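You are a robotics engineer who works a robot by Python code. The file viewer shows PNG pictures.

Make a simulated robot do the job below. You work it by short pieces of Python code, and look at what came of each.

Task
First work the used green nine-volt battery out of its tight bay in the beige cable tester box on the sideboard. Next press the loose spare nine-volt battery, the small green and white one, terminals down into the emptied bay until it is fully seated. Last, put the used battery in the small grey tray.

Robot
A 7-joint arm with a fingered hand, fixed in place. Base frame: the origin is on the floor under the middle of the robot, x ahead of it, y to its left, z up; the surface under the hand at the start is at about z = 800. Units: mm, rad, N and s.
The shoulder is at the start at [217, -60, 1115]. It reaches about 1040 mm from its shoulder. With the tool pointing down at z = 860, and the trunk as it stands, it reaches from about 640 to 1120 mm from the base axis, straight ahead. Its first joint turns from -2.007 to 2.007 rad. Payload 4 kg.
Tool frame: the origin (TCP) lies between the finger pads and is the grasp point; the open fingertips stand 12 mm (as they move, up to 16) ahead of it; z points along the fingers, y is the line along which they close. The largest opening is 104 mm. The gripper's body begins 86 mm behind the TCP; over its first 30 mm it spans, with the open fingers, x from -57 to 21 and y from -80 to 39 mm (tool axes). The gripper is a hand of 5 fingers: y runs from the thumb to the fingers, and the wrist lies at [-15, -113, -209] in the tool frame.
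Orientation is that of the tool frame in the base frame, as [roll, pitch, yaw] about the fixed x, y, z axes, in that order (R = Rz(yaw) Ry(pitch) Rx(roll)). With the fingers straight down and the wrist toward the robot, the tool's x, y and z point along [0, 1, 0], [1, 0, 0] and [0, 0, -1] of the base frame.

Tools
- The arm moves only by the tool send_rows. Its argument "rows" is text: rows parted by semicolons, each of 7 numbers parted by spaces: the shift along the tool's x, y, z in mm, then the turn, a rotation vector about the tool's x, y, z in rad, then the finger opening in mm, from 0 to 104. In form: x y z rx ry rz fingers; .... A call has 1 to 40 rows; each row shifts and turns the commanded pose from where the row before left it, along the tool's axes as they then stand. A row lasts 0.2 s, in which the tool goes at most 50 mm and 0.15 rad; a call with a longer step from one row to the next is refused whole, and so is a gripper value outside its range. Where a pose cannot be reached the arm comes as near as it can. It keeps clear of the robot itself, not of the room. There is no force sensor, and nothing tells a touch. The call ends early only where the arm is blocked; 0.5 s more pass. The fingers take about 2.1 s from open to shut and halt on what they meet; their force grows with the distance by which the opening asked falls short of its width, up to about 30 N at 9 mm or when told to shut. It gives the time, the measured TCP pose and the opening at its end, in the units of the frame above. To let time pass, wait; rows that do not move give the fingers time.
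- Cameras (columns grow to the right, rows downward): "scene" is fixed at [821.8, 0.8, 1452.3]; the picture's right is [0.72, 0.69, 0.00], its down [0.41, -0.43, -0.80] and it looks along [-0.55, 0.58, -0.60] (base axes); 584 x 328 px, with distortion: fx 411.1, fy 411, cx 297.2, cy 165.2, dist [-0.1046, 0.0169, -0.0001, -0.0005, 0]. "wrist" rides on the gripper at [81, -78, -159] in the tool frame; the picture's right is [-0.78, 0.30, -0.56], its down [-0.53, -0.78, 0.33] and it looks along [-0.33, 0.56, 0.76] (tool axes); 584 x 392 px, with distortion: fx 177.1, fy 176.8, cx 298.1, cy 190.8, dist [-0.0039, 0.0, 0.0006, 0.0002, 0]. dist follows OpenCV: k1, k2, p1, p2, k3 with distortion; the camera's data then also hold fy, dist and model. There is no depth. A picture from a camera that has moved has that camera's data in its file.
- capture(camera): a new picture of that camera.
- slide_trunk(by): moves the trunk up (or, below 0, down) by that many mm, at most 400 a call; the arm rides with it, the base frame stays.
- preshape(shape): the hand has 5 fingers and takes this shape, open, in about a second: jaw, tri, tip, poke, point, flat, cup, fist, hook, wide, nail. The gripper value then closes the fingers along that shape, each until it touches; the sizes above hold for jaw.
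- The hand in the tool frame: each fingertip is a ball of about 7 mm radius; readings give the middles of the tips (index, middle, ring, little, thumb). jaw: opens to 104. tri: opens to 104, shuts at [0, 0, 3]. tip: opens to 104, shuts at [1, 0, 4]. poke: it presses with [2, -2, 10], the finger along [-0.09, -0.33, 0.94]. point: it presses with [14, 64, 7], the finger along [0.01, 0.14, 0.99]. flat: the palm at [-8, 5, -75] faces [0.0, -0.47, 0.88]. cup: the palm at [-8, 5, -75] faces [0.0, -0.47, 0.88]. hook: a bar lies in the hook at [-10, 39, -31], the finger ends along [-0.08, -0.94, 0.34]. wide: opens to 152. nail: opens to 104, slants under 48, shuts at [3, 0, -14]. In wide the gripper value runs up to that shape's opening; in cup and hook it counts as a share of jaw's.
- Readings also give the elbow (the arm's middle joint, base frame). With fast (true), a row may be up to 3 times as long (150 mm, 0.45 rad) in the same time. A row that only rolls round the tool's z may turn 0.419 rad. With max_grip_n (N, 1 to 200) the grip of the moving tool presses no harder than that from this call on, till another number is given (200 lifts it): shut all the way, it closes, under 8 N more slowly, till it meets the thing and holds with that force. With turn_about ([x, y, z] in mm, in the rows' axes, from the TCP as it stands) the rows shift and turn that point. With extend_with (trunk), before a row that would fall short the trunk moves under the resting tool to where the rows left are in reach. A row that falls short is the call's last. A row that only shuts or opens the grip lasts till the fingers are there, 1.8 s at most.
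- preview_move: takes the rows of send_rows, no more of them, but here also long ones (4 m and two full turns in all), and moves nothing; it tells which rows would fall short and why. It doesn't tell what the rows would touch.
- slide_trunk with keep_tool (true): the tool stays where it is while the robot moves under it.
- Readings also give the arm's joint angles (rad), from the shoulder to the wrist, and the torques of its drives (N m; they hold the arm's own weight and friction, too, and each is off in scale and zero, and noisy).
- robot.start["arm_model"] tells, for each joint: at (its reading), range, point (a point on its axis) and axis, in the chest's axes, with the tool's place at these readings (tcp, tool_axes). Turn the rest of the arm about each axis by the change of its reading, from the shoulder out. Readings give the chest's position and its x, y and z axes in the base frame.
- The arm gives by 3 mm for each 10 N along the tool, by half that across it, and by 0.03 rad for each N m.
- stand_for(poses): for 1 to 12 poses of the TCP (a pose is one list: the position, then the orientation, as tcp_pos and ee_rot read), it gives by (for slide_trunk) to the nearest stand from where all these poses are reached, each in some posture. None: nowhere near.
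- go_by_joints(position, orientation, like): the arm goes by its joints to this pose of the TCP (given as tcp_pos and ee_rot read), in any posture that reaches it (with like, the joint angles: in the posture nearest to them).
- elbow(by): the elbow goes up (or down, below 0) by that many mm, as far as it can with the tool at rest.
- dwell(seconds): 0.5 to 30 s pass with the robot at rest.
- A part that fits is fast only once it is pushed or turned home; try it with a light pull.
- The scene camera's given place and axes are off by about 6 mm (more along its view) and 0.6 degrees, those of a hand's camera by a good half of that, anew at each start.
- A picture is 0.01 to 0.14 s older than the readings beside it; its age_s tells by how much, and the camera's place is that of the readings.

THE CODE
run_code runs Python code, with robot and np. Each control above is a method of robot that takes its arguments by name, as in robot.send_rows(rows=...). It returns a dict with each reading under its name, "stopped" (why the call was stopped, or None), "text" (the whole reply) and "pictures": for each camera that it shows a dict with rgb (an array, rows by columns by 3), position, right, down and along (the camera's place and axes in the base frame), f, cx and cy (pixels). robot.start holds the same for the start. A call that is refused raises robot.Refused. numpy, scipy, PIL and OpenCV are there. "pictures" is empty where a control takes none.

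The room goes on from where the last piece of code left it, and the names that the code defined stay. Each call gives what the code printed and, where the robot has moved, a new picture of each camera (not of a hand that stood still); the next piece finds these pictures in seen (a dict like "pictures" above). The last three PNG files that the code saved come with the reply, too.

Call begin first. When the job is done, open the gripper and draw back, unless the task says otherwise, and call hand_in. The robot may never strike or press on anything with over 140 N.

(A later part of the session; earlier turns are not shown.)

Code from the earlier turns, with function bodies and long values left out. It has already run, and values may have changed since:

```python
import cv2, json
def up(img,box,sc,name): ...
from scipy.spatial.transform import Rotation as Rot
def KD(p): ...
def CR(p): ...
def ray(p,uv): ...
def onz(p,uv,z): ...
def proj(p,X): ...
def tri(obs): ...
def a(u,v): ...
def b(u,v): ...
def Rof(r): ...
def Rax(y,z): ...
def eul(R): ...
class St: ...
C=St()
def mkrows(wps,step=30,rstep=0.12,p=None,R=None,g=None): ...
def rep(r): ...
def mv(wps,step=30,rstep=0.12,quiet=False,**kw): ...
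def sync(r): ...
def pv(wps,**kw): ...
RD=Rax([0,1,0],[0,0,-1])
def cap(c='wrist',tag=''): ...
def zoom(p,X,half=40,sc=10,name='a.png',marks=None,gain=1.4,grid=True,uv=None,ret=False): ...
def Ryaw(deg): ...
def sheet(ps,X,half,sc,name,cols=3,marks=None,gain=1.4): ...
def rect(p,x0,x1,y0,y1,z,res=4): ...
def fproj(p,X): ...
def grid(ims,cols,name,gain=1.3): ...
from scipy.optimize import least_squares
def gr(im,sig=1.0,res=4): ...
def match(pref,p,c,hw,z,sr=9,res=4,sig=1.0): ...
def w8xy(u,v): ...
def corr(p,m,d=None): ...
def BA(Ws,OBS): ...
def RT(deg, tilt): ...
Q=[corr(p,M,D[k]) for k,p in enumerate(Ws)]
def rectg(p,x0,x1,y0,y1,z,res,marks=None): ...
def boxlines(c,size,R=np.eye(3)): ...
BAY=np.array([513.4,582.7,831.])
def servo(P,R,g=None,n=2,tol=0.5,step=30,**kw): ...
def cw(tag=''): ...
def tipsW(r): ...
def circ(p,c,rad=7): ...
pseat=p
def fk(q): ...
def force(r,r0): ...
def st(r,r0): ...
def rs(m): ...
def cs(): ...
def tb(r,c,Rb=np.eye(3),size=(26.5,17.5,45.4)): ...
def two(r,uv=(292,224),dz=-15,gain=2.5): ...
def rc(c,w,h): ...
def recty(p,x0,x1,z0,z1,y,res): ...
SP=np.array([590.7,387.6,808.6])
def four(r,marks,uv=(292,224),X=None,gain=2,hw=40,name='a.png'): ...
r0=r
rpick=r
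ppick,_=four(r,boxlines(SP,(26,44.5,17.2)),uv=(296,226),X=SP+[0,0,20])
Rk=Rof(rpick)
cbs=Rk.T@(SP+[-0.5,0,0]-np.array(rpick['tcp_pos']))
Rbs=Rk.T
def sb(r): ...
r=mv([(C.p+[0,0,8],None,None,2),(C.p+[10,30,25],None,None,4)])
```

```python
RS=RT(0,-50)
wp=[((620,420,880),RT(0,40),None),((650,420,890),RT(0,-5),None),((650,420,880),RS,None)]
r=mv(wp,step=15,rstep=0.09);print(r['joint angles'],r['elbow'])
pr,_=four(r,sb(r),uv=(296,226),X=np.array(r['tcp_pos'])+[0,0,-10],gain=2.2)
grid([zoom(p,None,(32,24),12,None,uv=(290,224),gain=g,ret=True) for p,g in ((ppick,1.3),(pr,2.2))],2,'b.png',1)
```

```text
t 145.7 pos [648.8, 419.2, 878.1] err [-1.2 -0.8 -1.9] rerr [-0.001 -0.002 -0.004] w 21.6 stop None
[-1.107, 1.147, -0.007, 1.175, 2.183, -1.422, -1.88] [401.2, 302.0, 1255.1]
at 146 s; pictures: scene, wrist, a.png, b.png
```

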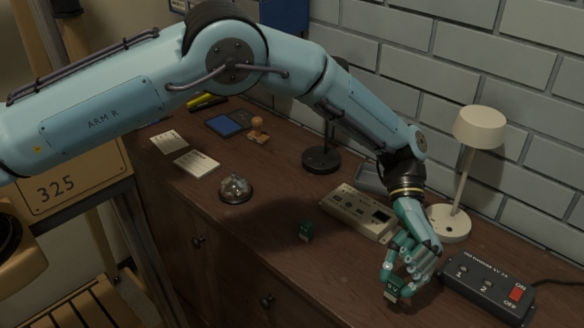

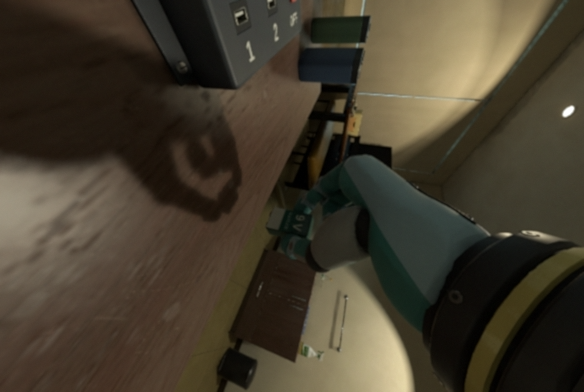

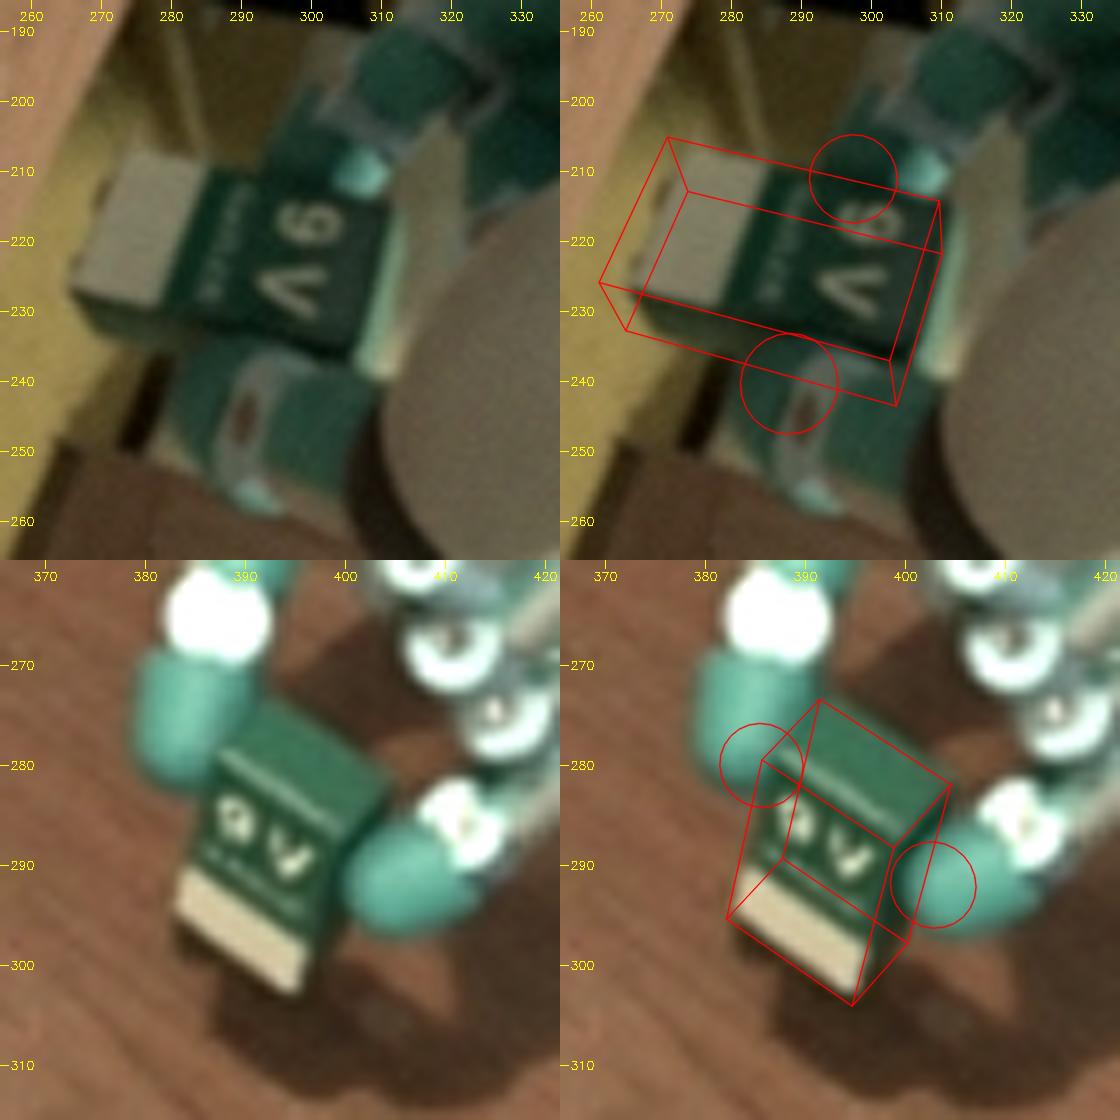

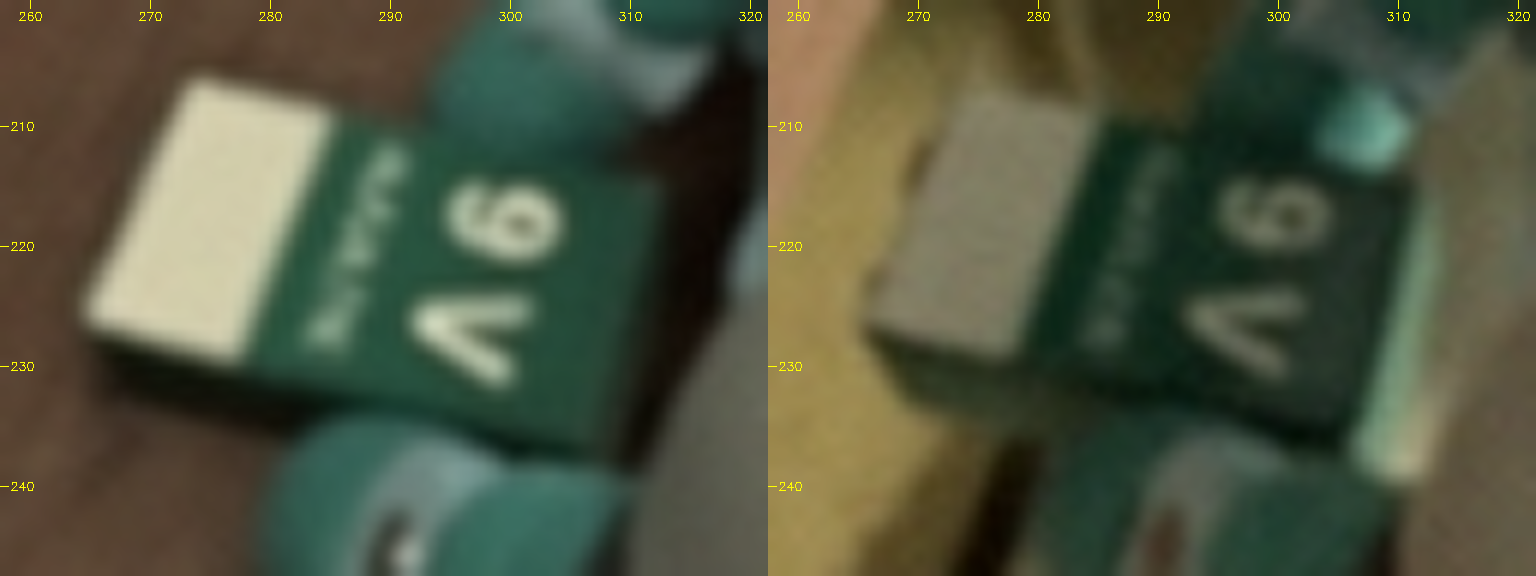

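```python
# label template in battery coords (a: right when read, b: up), battery frame: x=a, z=b, face normal -y ; origin body centre
TR=8
tim=np.mean([rect(Q[k],590.7-20,590.7+20,387.6-30,387.6+30,817.6,TR).astype(np.float32) for k in (6,)],0)[::-1,::-1]
tg=tim[...,0].copy()   # red channel: white vs green
aa=(np.arange(tg.shape[1])+1)/TR-20;bb=30-(np.arange(tg.shape[0])+1)/TR
band=tg[(bb<-10)&(bb>-19)].mean(0);hi=band>(band.max()+band.min())/2;print('band x',aa[hi][[0,-1]])
col=tg[:,(abs(aa)<8)].mean(1);hi=(col>col.max()*0.62)&(bb<-5);print('band z',bb[hi][[0,-1]])
a0=aa[band>(band.max()+band.min())/2][[0,-1]].mean()
from scipy.ndimage import map_coordinates,gaussian_filter
A_,B_=np.meshgrid(aa-a0,bb);lo=np.median(tg[(abs(A_)<10)&(B_>17)&(B_<20)]);hi_=np.median(tg[(abs(A_)<8)&(B_<-11)&(B_>-19)])
TM=np.clip((tg-lo)/(hi_-lo),0,1.1);TM[(abs(A_)>13.6)|(abs(B_)>23)]=0
def facefit(views,c0,R0,prior=(3,0.15),show=None):
    # views: (picture, side(-1 front,+1 back), blur mm, mask fn)
    ga,gb=np.meshgrid(np.arange(-12.6,12.61,0.6),np.arange(-21.9,20,0.6));ga=ga.ravel();gb=gb.ravel()
    Ts=[map_coordinates(gaussian_filter(TM,max(v[2],1e-3)*TR),[(30-gb)*TR-1,(ga+a0+20)*TR-1],order=1) for v in views]
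    Is=[v[0]['rgb'][...,0].astype(float) for v in views]
    def res(x,ret=False):
        R=Rot.from_rotvec(x[3:6]).as_matrix()@R0;o=[];ims=[]
        for k,(v,T,I) in enumerate(zip(views,Ts,Is)):
            L=np.stack([-v[1]*ga,np.full(ga.size,v[1]*8.6),gb],1);uv=fproj(v[0],c0+x[:3]+L@R.T)+x[6+2*k:8+2*k]
            y=map_coordinates(I,[uv[:,1],uv[:,0]],order=3,mode='nearest') if False else cv2.remap(I.astype(np.float32),uv[None,:,0].astype(np.float32),uv[None,:,1].astype(np.float32),cv2.INTER_CUBIC)[0]*0+map_coordinates(I,[uv[:,1],uv[:,0]],order=1)
            m=np.ones(ga.size,bool) if len(v)<4 else v[3](ga,gb)
            B=np.stack([T,np.ones_like(T),ga/13,gb/22,T*gb/22],1)[m];co=np.linalg.lstsq(B,y[m],rcond=None)[0]
            o.append((B@co-y[m])/y[m].std()*3);ims.append(y)
        if ret: return o,ims
        return np.r_[np.concatenate(o),x[:3]/prior[0],x[3:6]/prior[1],x[6:]/0.7]
    o=least_squares(res,np.zeros(6+2*len(views)),loss='soft_l1',x_scale=np.r_[1,1,1,.05,.05,.05,np.ones(2*len(views))],diff_step=None)
    x=o.x;rr,ims=res(x,True);print('rms',[round(float(np.sqrt(np.mean(e**2))/3),2) for e in rr],'duv',x[6:])
    return c0+x[:3],Rot.from_rotvec(x[3:6]).as_matrix()@R0
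c0=np.array(r['tcp_pos'])+Rof(r)@cbs
for i in range(3):
    p=cw();ps=cs()
    c,Rb=facefit([(p,1,0.2),(ps,-1,0.6)],c0+[0,0,1.5],np.eye(3));print(c,np.degrees(Rot.from_matrix(Rb).as_rotvec()))
c_,R_=facefit([(p,1,0.2)],c0+[0,0,1.5],np.eye(3));print('wrist only',c_,np.degrees(Rot.from_matrix(R_).as_rotvec()))
_=four(r,boxlines(c,(26,17.2,44.5),Rb),uv=(296,226),X=np.array(r['tcp_pos'])+[0,0,-10],gain=2.2)
```

```text
band x [-12.375  12.75 ]
band z [ -7.75 -21.75]
rms [0.23, 0.18] duv [ 0.168 -0.155  0.294 -0.127]
[648.891 415.281 870.672] [-0.578  1.51   0.053]
rms [0.23, 0.19] duv [ 0.028 -0.135  0.273 -0.108]
[648.948 415.259 870.784] [-0.513  1.477 -0.018]
rms [0.23, 0.19] duv [ 0.119 -0.182  0.269  0.001]
[648.799 415.445 870.77 ] [-0.558  1.532  0.064]
rms [0.23] duv [ 0.153 -0.074]
wrist only [648.803 415.497 870.758] [-0.965  1.741 -0.254]
at 146 s; pictures: a.png
```

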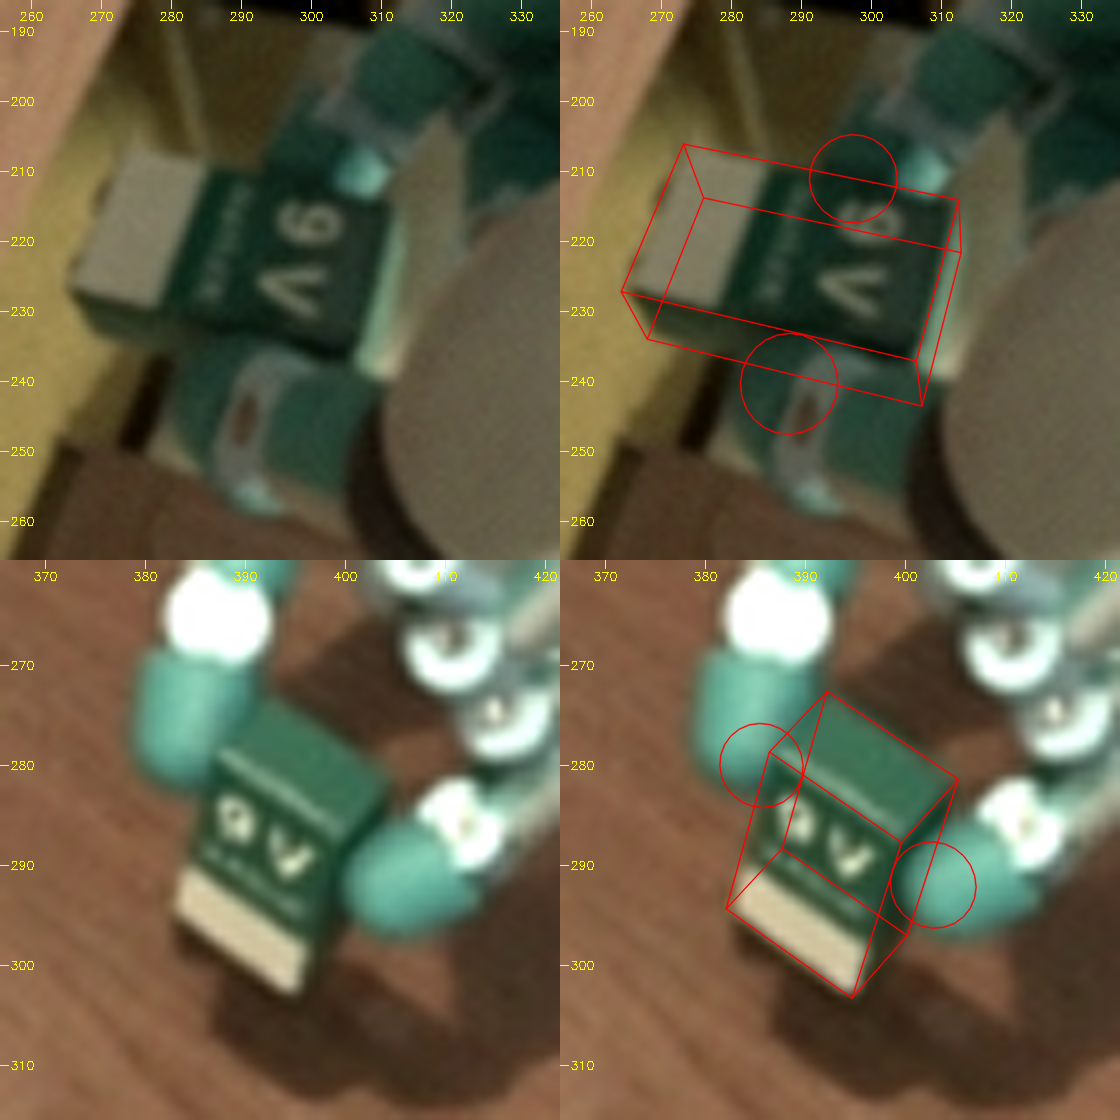

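```python
RS2=Rot.from_rotvec(np.radians([0.6,-1.5,0])).as_matrix()@RS
r=mv([((650,432,848),RS2,None)],step=10);r=mv([((650,432,841),None,None,2)]);r0=r
p=cw();ps=cs();c,Rb=facefit([(p,1,0.2),(ps,-1,0.6)],np.array(r['tcp_pos'])+[0,-3.8,-7.3],np.eye(3));print(c,np.degrees(Rot.from_matrix(Rb).as_rotvec()))
for i in range(7):
    r=mv([(C.p+[0,0,-1.4],None,None,1)]);f=force(r,r0);print('   ',f)
    if r['tcp_pos'][2]-C.p[2]>1.3 or f[2]<-3.5: break
p=cw();ps=cs();c,Rb=facefit([(p,1,0.2),(ps,-1,0.6)],np.array(r['tcp_pos'])+[0,-3.8,-7.3],np.eye(3));print(c,np.degrees(Rot.from_matrix(Rb).as_rotvec()))
_=four(r,boxlines(c,(26,17.2,44.5),Rb),uv=(290,226),X=np.array(r['tcp_pos'])+[0,0,-10],gain=2.2)
```

```text
t 147.1 pos [647.9, 432.2, 847.0] err [-2.1  0.2 -1. ] rerr [-0.003  0.004  0.003] w 22.0 stop None
t 148.2 pos [647.7, 429.9, 839.5] err [-2.3 -2.1 -1.5] rerr [-0.003  0.004  0.005] w 22.9 stop None
rms [0.3, 0.23] duv [ 1.975 11.105 -5.511 -3.799]
[659.271 431.379 825.515] [-0.283 -2.131 -1.076]
t 148.8 pos [648.9, 431.5, 838.0] err [-1.1 -0.5 -1.6] rerr [-0.003  0.004  0.005] w 22.0 stop None
    [0.5 0.1 0.1]
t 149.3 pos [649.1, 430.3, 837.5] err [-0.9 -1.7 -0.7] rerr [-0.003  0.004  0.003] w 22.1 stop None
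    [ 0.8  0.8 -0.9]
t 149.8 pos [649.2, 432.7, 833.7] err [-0.8  0.7 -3.1] rerr [-0.003  0.004  0.005] w 22.1 stop None
    [ 0.2  1.2 -0.8]
t 150.2 pos [649.3, 432.8, 833.5] err [-0.7  0.8 -1.9] rerr [-0.003  0.004  0.003] w 22.1 stop None
    [ 0.4  0.9 -0.7]
t 150.8 pos [651.0, 432.5, 833.3] err [ 1.   0.5 -0.7] rerr [-0.003  0.004  0.003] w 22.1 stop None
    [ 0.2  0.6 -2.8]
t 151.4 pos [651.3, 433.0, 832.8] err [1.3 1.  0.2] rerr [-0.003  0.002  0.003] w 21.8 stop None
    [-0.5  0.7 -4.3]
rms [0.28, 0.25] duv [ 0.415 10.967 -5.593 -3.604]
[660.05  430.254 823.112] [-2.245  0.822  2.231]
at 151 s; pictures: scene, wrist, a.png
```

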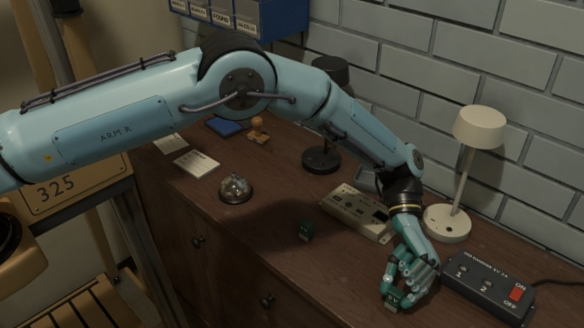

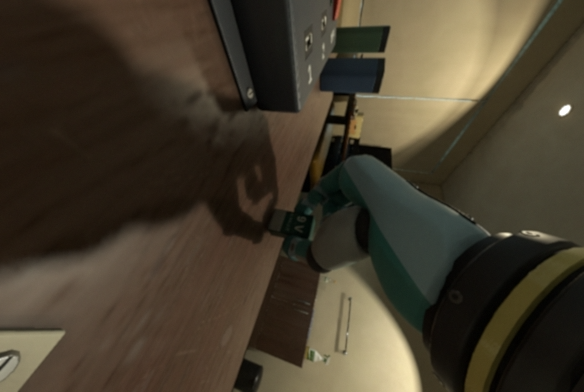

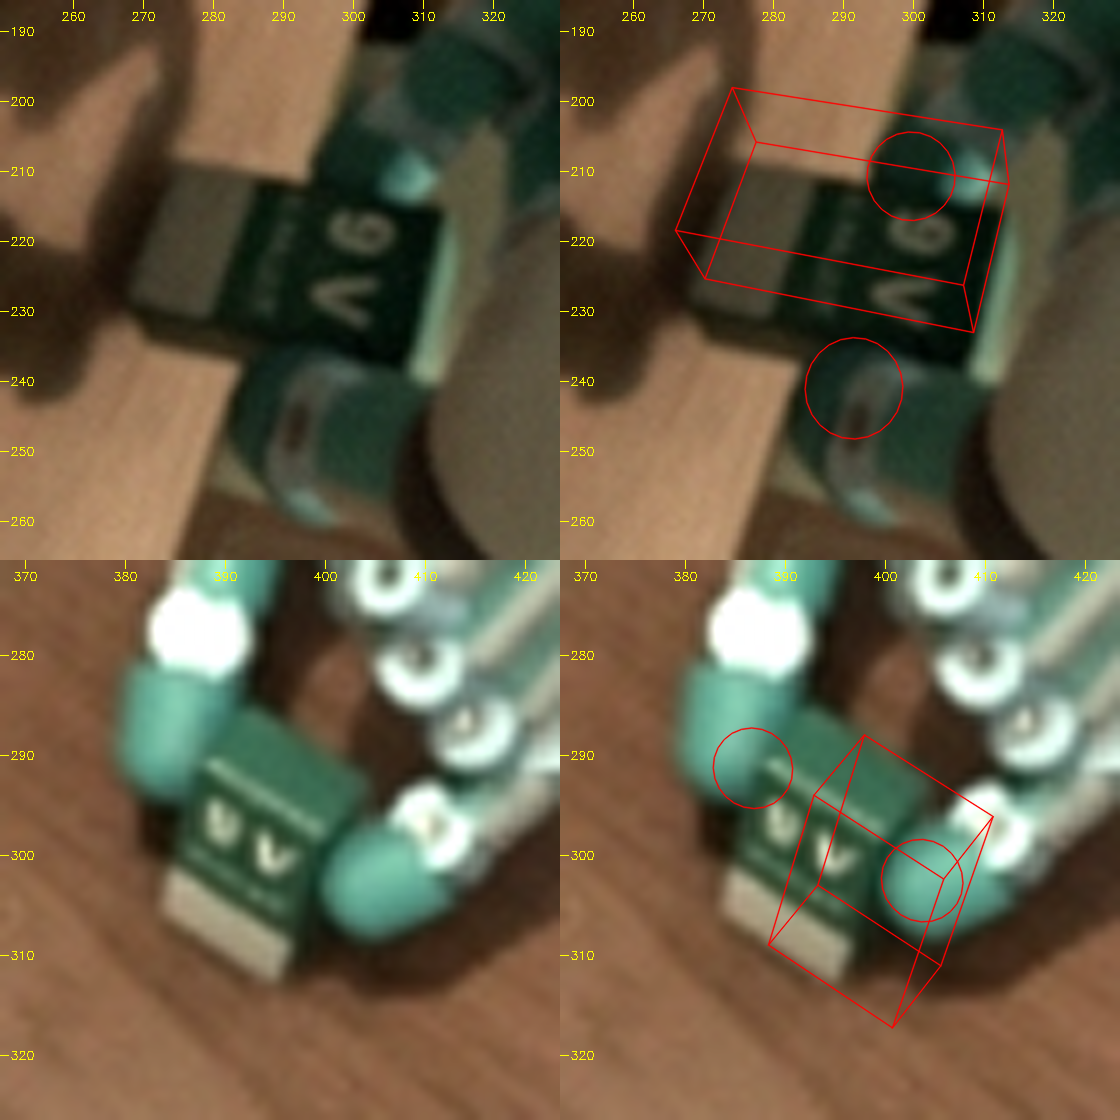

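```python
def facefit(views,c0,R0,prior=(3,0.15),duv=0.5):
    ga,gb=np.meshgrid(np.arange(-12.6,12.61,0.6),np.arange(-21.9,20,0.6));ga=ga.ravel();gb=gb.ravel()
    Ts=[map_coordinates(gaussian_filter(TM,max(v[2],1e-3)*TR),[(30-gb)*TR-1,(ga+a0+20)*TR-1],order=1) for v in views]
    Is=[cv2.resize(v[0]['rgb'][...,0].astype(np.float32),None,fx=4,fy=4,interpolation=cv2.INTER_CUBIC) for v in views]
    def res(x,ret=False):
        R=Rot.from_rotvec(x[3:6]).as_matrix()@R0;o=[]
        for k,(v,T,I) in enumerate(zip(views,Ts,Is)):
            L=np.stack([-v[1]*ga,np.full(ga.size,v[1]*8.6),gb],1);uv=(fproj(v[0],c0+x[:3]+L@R.T)+x[6+2*k:8+2*k]+.5)*4-.5
            y=map_coordinates(I,[uv[:,1],uv[:,0]],order=1,output=float)
            m=np.ones(ga.size,bool) if len(v)<4 else v[3](ga,gb)
            B=np.stack([T,np.ones_like(T),ga/13,gb/22,T*gb/22],1)[m];co=np.linalg.lstsq(B,y[m],rcond=None)[0]
            e=(B@co-y[m])/y[m].std()*3;o.append(np.sign(e)*np.sqrt(2*(np.sqrt(1+e*e)-1))*0.6)
        if ret: return o
        return np.r_[np.concatenate(o),x[:3]/prior[0],x[3:6]/prior[1],x[6:]/duv]
    o=least_squares(res,np.zeros(6+2*len(views)),x_scale=np.r_[1,1,1,.05,.05,.05,np.ones(2*len(views))])
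    x=o.x;rr=res(x,True);R=Rot.from_rotvec(x[3:6]).as_matrix()@R0
    print('fit c',(c0+x[:3]).round(1),'deg',np.degrees(Rot.from_matrix(R).as_rotvec()).round(1),'rms',[round(float(np.sqrt(np.mean(e**2))/1.8),2) for e in rr],'duv',x[6:].round(1))
    return c0+x[:3],R
for i in range(2):
    p=cw();ps=cs();c,Rb=facefit([(p,1,0.2),(ps,-1,0.6)],np.array([649.5,428.5,826]),np.eye(3))
facefit([(p,1,0.2)],c,np.eye(3));facefit([(ps,-1,0.6)],c,np.eye(3))
_=four(r,boxlines(c,(26,17.2,44.5),Rb),uv=(290,226),X=np.array(r['tcp_pos'])+[0,0,-10],gain=2.2)
```

```text
fit c [652.1 424.1 825.7] deg [-2.5  1.1  1.5] rms [0.23, 0.2] duv [-0.3  1.2 -0.  -2.3]
fit c [652.1 424.  825.7] deg [-2.5  1.   1.5] rms [0.23, 0.2] duv [-0.4  1.2 -0.  -2.3]
fit c [649.9 424.6 826.4] deg [-4.2  1.1 -2.6] rms [0.22] duv [-0.2  0. ]
fit c [648.8 429.5 821. ] deg [19.   9.8  6.7] rms [0.22] duv [0.1 0. ]
at 151 s; pictures: a.png
```

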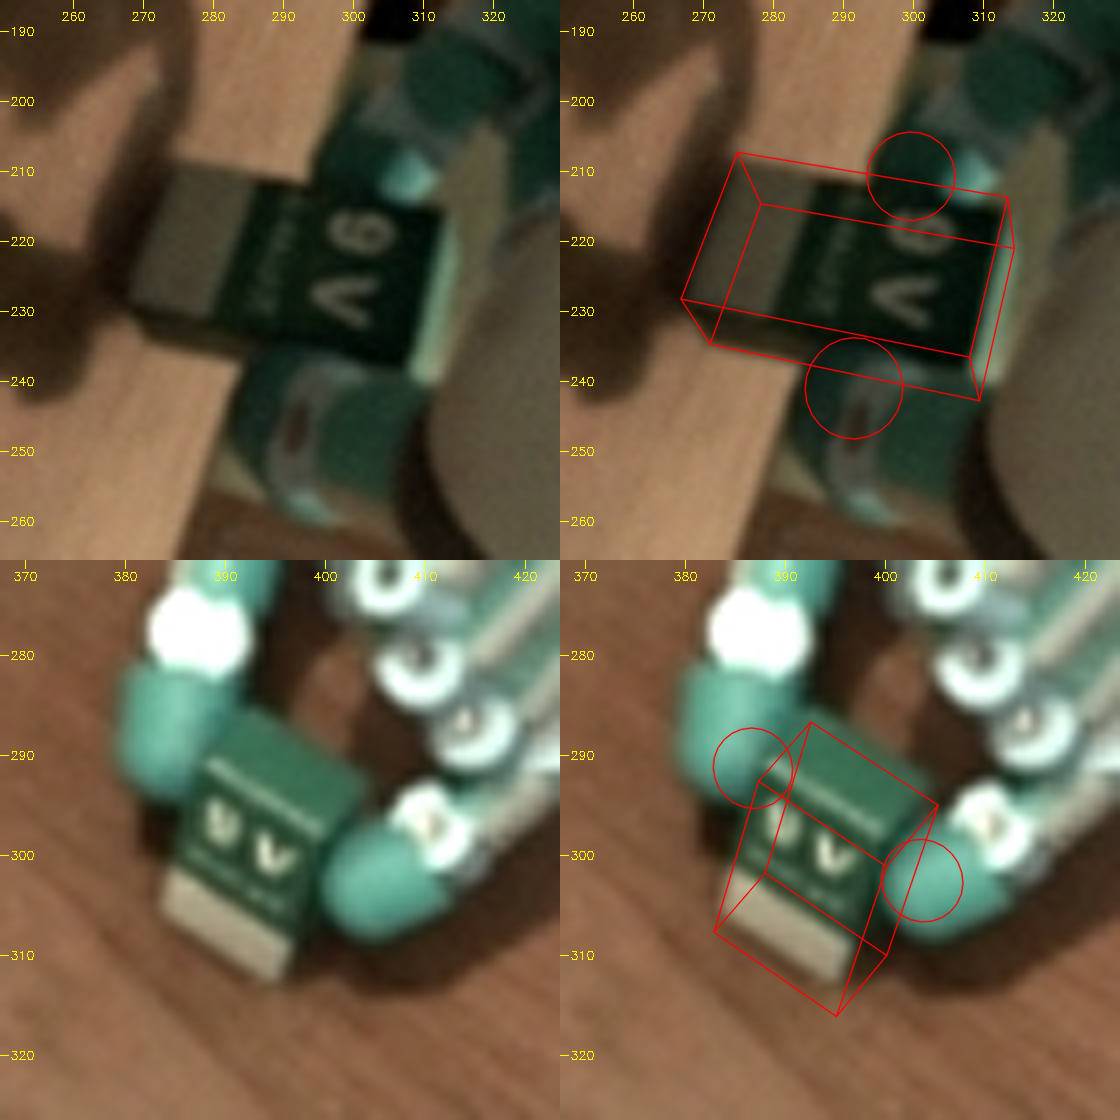

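```python
r=mv([(C.p+[-0.5,-1.3,1.0],None,None,2)],max_grip_n=5)
r=mv([(None,None,0,3)],max_grip_n=1.5)
p=cw();ps=cs();c,Rb=facefit([(p,1,0.2),(ps,-1,0.6)],np.array([649.5,428,826]),np.eye(3),prior=(0.7,0.15))
ims=two(r,uv=(290,226),dz=-10,gain=2)
grid(ims,2,'a.png',1)
```

```text
t 152.4 pos [649.0, 430.2, 832.4] err [-0.5 -0.5 -1.2] rerr [-0.003  0.002  0.005] w 22.7 stop None
t 153.6 pos [649.3, 430.3, 832.0] err [-0.2 -0.4 -1.6] rerr [-0.003  0.004  0.005] w 21.6 stop None
fit c [650.9 424.9 825.4] deg [0.5 0.6 0.2] rms [0.23, 0.22] duv [-0.3  1.8 -0.2 -1.2]
at 154 s; pictures: scene, wrist, a.png
```

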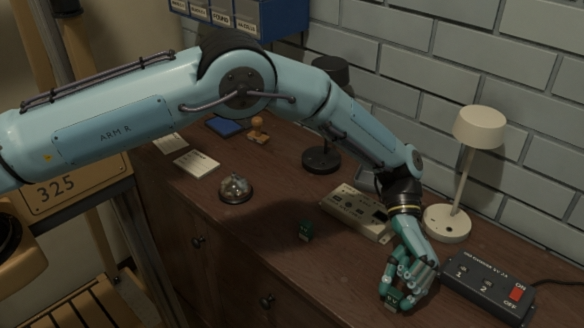

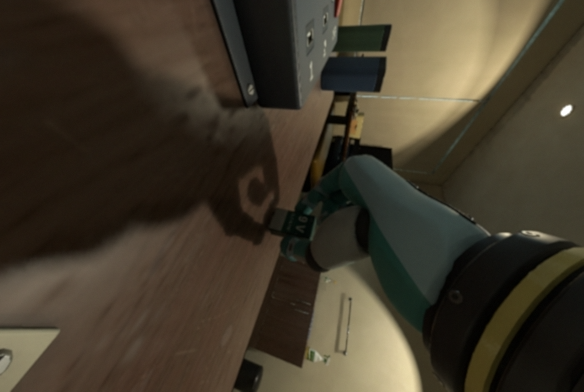

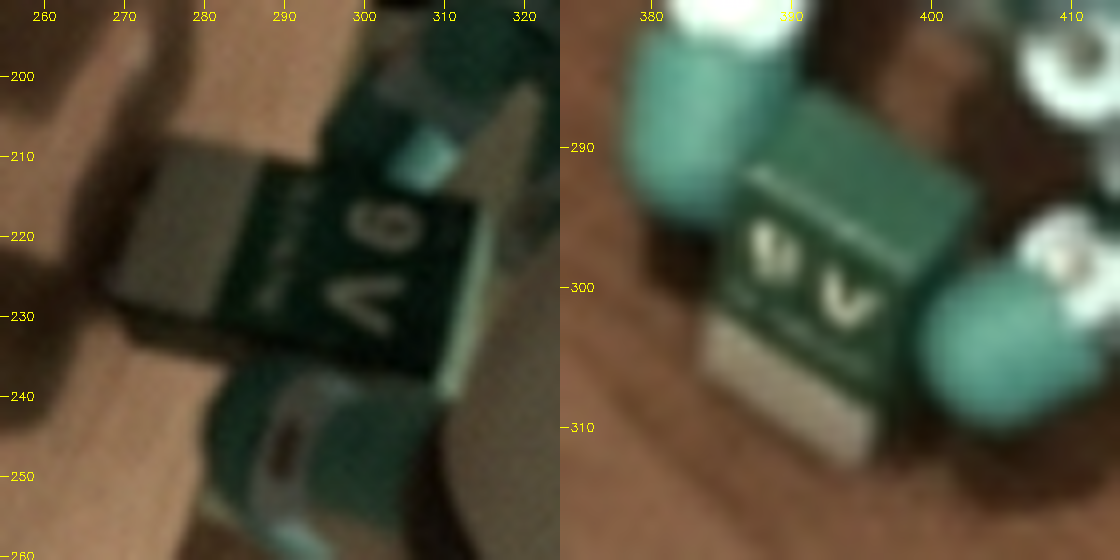

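```python
r=mv([(None,None,32),(None,None,32,3)])
r=mv([(None,None,56),(None,None,56,3)],max_grip_n=12)
ims=two(r,uv=(290,226),dz=-10,gain=2)
r=mv([(C.p+[0,8,15],None,None,2),(C.p+[0,10,70],None,None,4)])
pv1=cw();ims+=[zoom(pv1,(649.5,428,826),35,8,None,gain=2,ret=True),zoom(cs(),(649.5,428,826),20,14,None,gain=2,ret=True)]
grid(ims,2,'a.png',1)
```

```text
t 155.3 pos [649.4, 430.1, 831.6] err [-0.1 -0.6 -2. ] rerr [-0.003  0.004  0.005] w 29.7 stop None
t 156.9 pos [649.4, 430.0, 831.6] err [-0.1 -0.7 -2. ] rerr [-0.003  0.004  0.005] w 55.9 stop None
t 158.6 pos [648.6, 439.4, 901.9] err [-0.9 -1.3 -1.7] rerr [-0.003  0.004  0.005] w 56.0 stop None
at 159 s; pictures: scene, wrist, a.png
```

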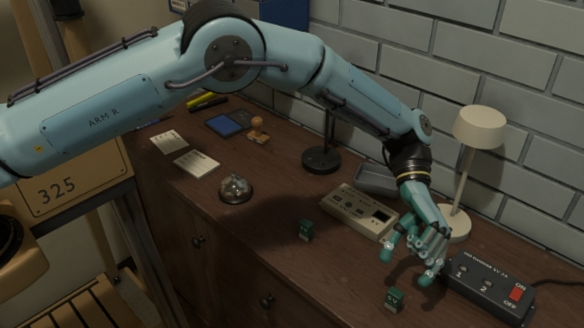

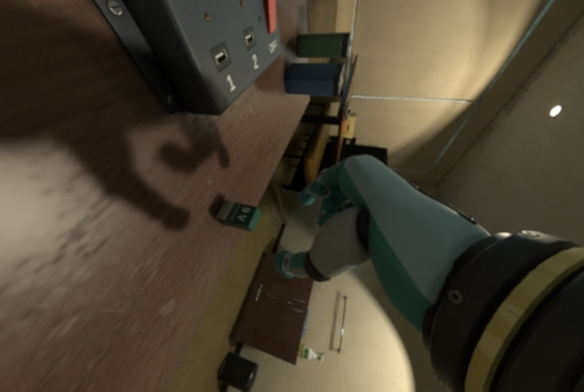

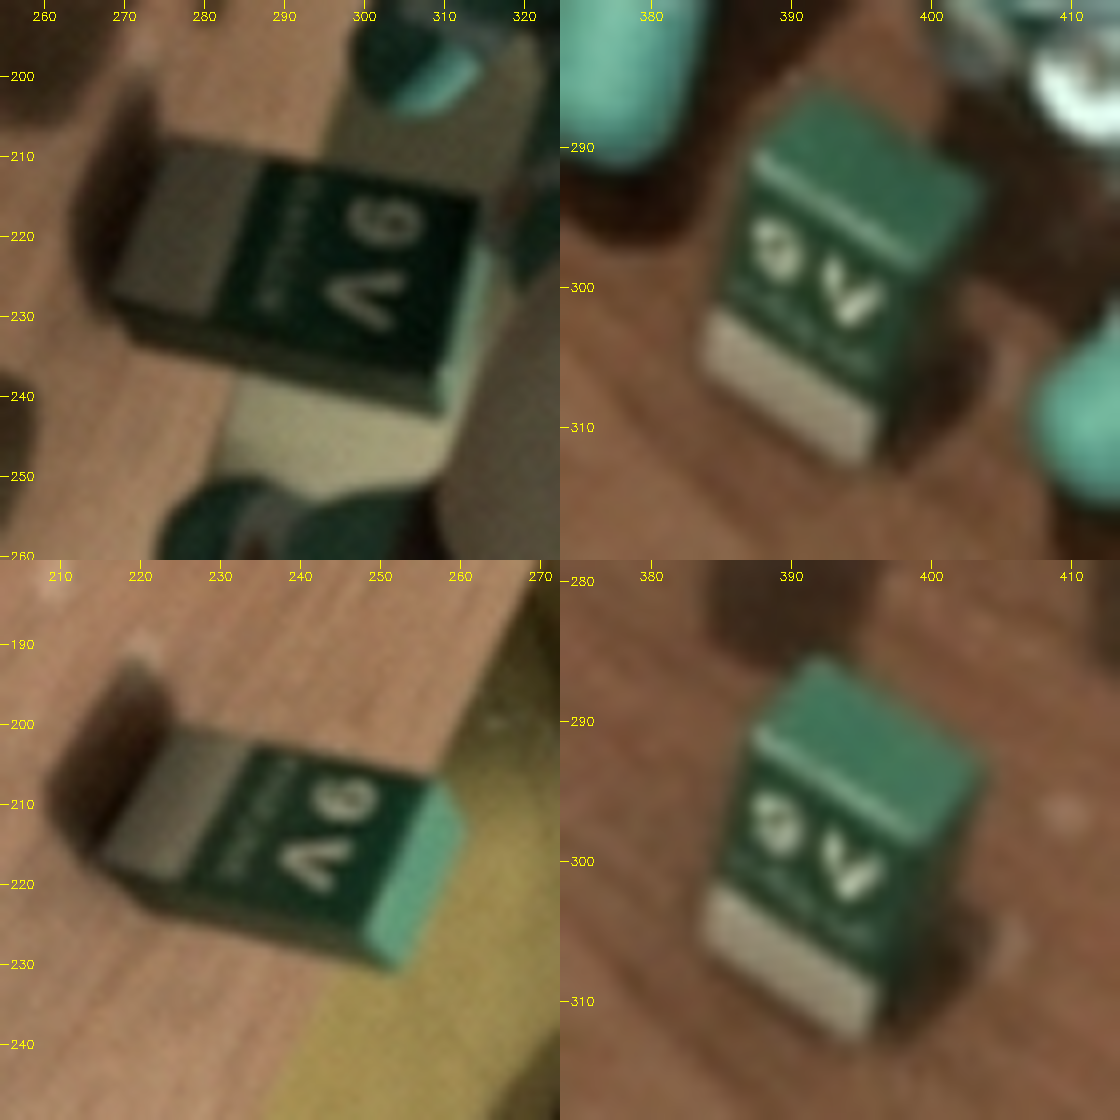

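```python
r=mv([((640,420,930),RT(0,-10),None),((660,400,920),Ryaw(0),None)],step=20);pa=cw()
r=robot.preshape(shape='tri');C.g=104
r=mv([((660,400,920),Ryaw(45),50),((680,440,910),RD,50)],step=20);pb=cw()
r=mv([((690,470,880),RD,50)],step=20);pc=cw();print(r['joint angles'],r['elbow'])
SC=np.array([649.8,428,826.])
grid([rectg(p,625,675,403,453,848.3,10,marks=rc(SC,26,17)) for p in (pa,pb,pc)],3,'a.png',1.3)
```

```text
t 160.7 pos [658.6, 399.5, 918.0] err [-1.4 -0.5 -2. ] rerr [-0.003  0.005  0.001] w 56.0 stop None
t 165.3 pos [681.2, 439.5, 907.4] err [ 1.2 -0.5 -2.6] rerr [-0.007  0.004  0.001] w 50.2 stop None
t 166.5 pos [689.2, 469.3, 877.4] err [-0.8 -0.7 -2.6] rerr [-0.009  0.004 -0.003] w 50.2 stop None
[-0.414, 0.965, 0.468, 1.499, 0.372, 0.361, -1.274] [545.5, 104.9, 1322.3]
at 166 s; pictures: scene, wrist, a.png
```

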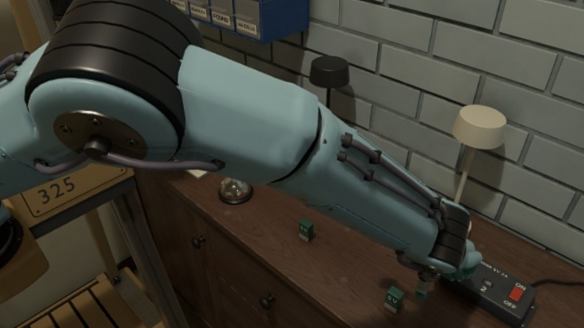

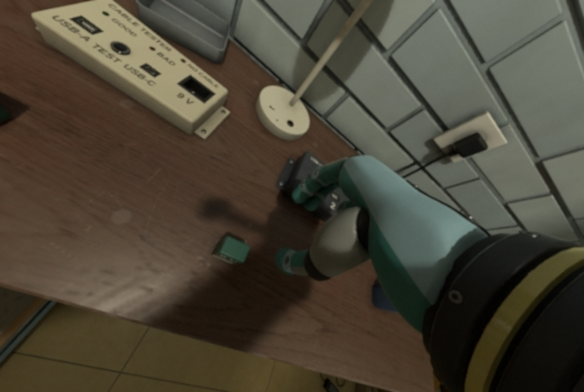

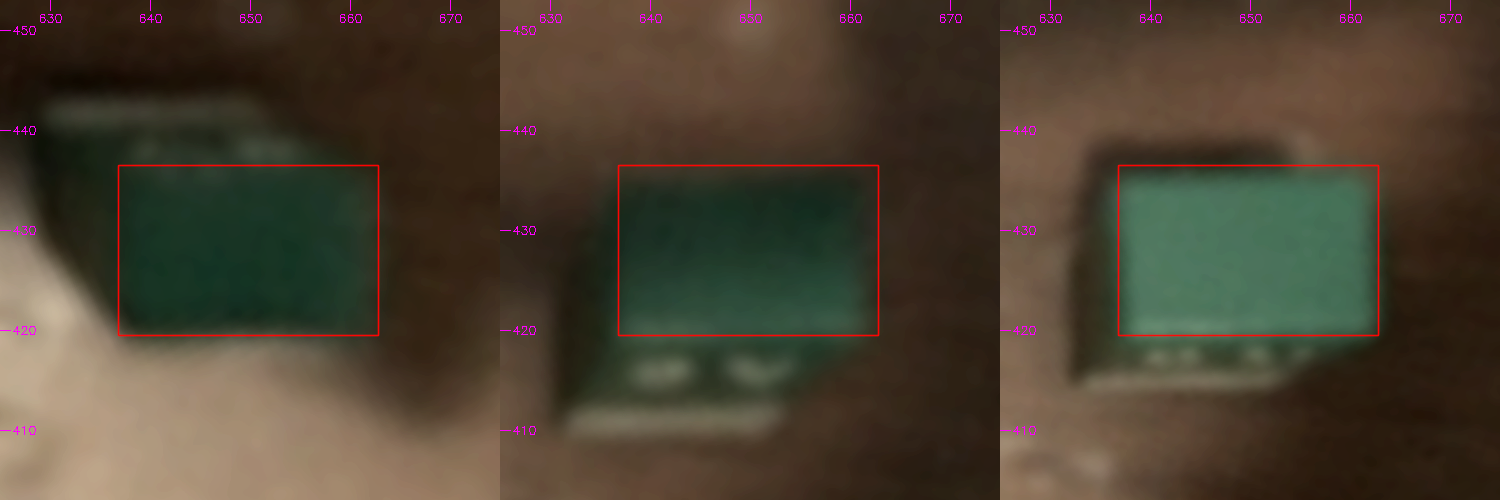

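```python
SC=np.array([649.2,427.6,826.])
RG=Ryaw(90.5)
r=mv([((648.2,427.9,885),RG,46)],step=20)
r=servo((648.2,427.9,868),RG,46,n=1)
r=mv([((648.2,427.9,836),None,None)],step=8);print(r['joint angles'])
p=cw()
grid([zoom(q,None,35,9,None,uv=(295,224),gain=2,ret=True,marks=m) for q,m in ((p,boxlines(SC,(26,17,44.5))+[circ(p,t) for t in tipsW(r)[[0,1,4]]]),(pseat,boxlines((513.4,582.7,846),(26,17,30))))],2,'a.png',1)
print(p['position']-Rof(r)@(np.array([81,-78,-159.])))
```

```text
t 167.6 pos [648.2, 428.0, 880.9] err [ 0.   0.1 -4.1] rerr [-0.002 -0.002 -0.003] w 46.2 stop None
t 169.0 pos [648.8, 426.4, 869.9] err [ 0.6 -1.5  1.9] rerr [-0.002  0.001  0.005] w 46.2 stop None
t 170.2 pos [646.7, 426.5, 837.8] err [-1.5 -1.4  1.8] rerr [-0.002  0.001  0.005] w 46.2 stop None
[-0.286, 0.983, 0.59, 1.719, 0.349, 0.176, -1.368]
[649.08  428.775 832.271]
at 170 s; pictures: scene, wrist, a.png
```

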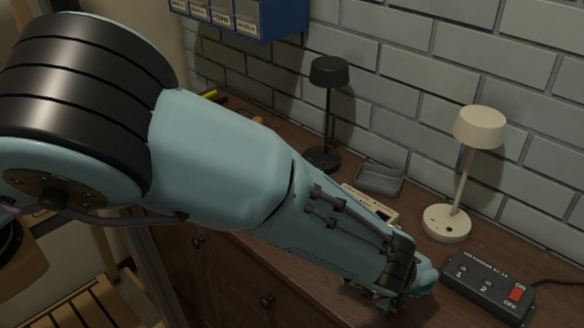

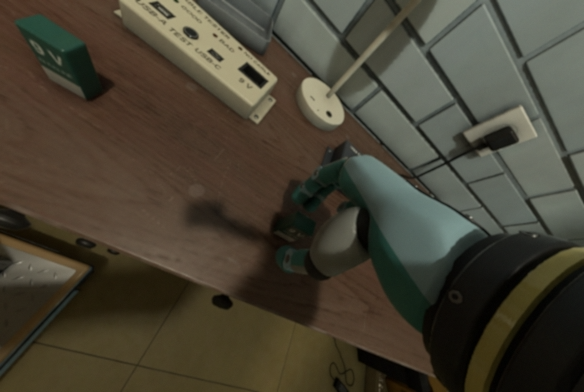

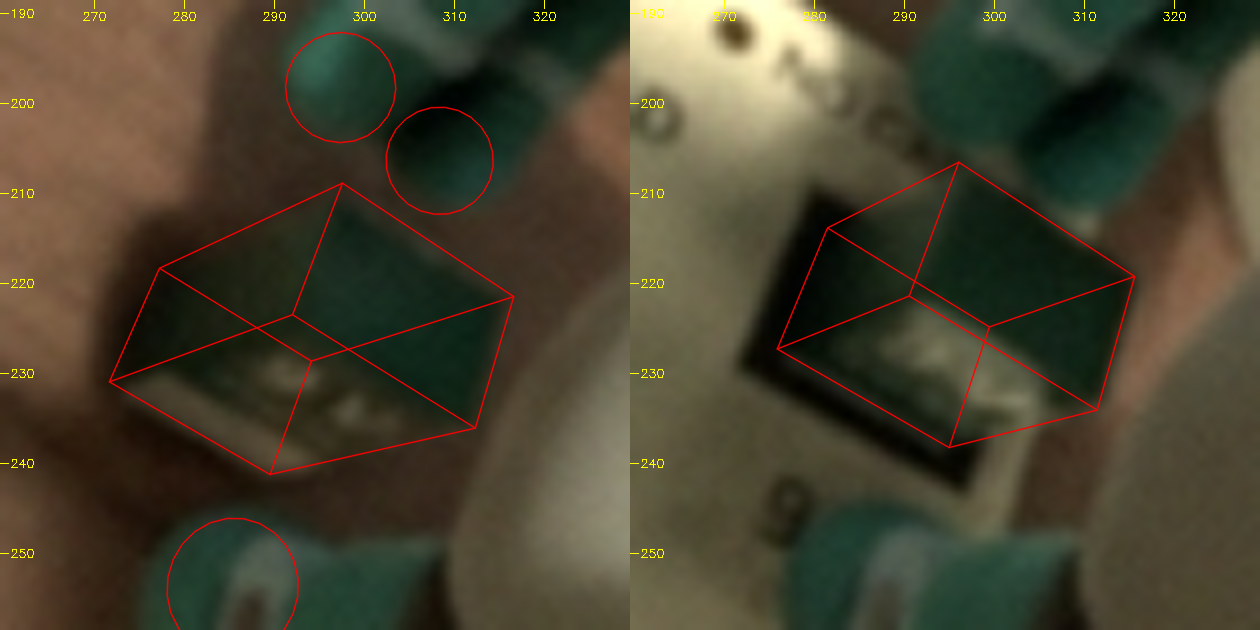

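```python
r=mv([(C.p+[0,-0.3,-2],None,None,2)])
r=mv([(None,None,24)])
for gn in (3,7,12):
    r=mv([(None,None,0),(None,None,0,3)],max_grip_n=gn);print(gn,[r['fingertips'][i] for i in (0,1,4)])
    if abs(r['fingertips'][0][1]-r['fingertips'][1][1])>3.5: break
rg=r;pg=cw()
grid([zoom(pg,None,35,9,None,uv=(295,224),gain=2.2,ret=True,marks=m) for m in (None,boxlines(SC,(26,17,44.5)))],2,'a.png',1)
```

```text
t 171.0 pos [647.3, 425.7, 834.7] err [-0.9 -1.9  0.7] rerr [-0.002  0.001  0.005] w 46.2 stop None
t 172.4 pos [647.3, 425.7, 834.7] err [-0.9 -1.9  0.7] rerr [-0.002  0.001  0.005] w 24.0 stop None
t 173.8 pos [647.3, 425.6, 834.5] err [-0.9 -2.   0.5] rerr [-0.002  0.001  0.005] w 15.4 stop None
3 [[8.9, 13.1, 4.4], [-8.3, 13.1, 3.3], [0.3, -15.2, 1.9]]
t 174.7 pos [647.3, 425.7, 834.6] err [-0.9 -1.9  0.6] rerr [-0.002  0.001  0.005] w 14.5 stop None
7 [[8.9, 13.1, 4.4], [-8.0, 14.1, 2.7], [0.5, -14.9, 3.6]]
t 175.6 pos [647.3, 425.7, 834.6] err [-0.9 -1.9  0.6] rerr [-0.002  0.001  0.005] w 12.8 stop None
12 [[8.9, 13.1, 4.4], [-7.6, 13.0, 4.8], [-0.5, -14.2, 3.0]]
at 176 s; pictures: scene, wrist, a.png
```

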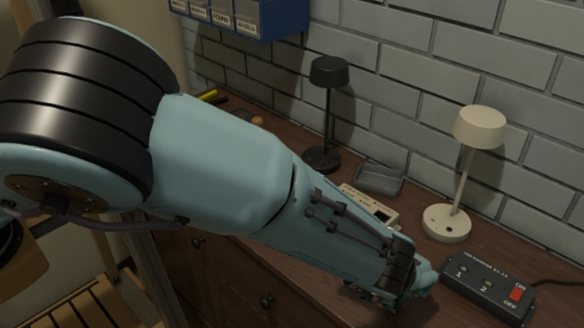

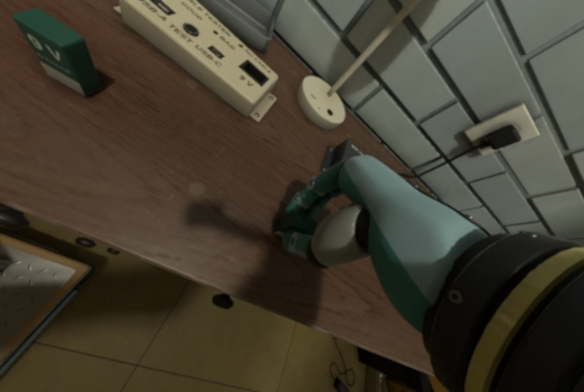

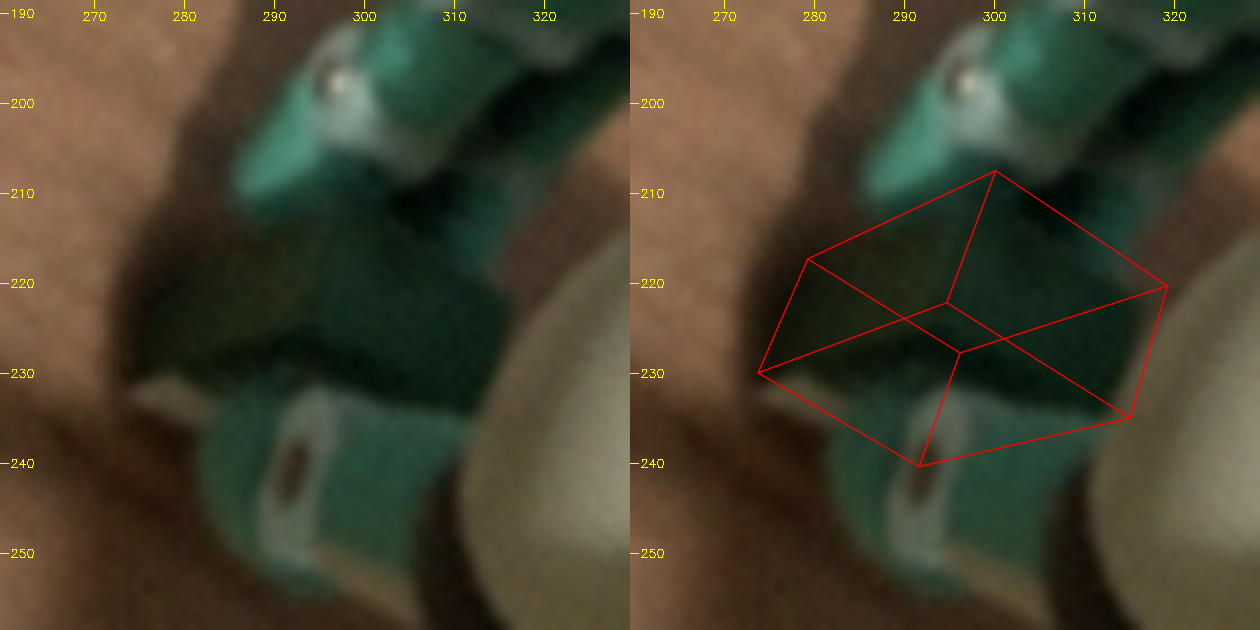

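```python
r=mv([(C.p+[0,0,10],None,None,2),(C.p+[0,0,60],None,None,4),((560,530,900),RD,None),((512.5,583,895),RD,None)],step=18)
print(r['joint angles'],r['elbow'],r['fingertips'])
cb=(-1.0,-0.3,8.6)
frame=[[BAY+np.array([sx*17.5,sy*12.9,0]) for sx,sy in((-1,-1),(1,-1),(1,1),(-1,1),(-1,-1))]]
_=four(r,tb(r,cb,size=(26,17,44.5))+frame,uv=(285,228),X=BAY+[0,0,30],gain=2.2)
```

```text
t 179.7 pos [509.1, 582.7, 896.9] err [-3.4 -0.3  1.9] rerr [-0.006  0.003  0.008] w 12.7 stop None
[-0.794, 0.857, 0.368, 1.62, 0.457, 0.175, -1.042] [448.3, 195.1, 1359.5] [[8.9, 13.1, 4.4], [-7.6, 13.0, 4.8], [-25.0, -3.4, -64.8], [-36.6, -4.8, -71.3], [-0.5, -14.2, 3.0]]
at 180 s; pictures: scene, wrist, a.png
```

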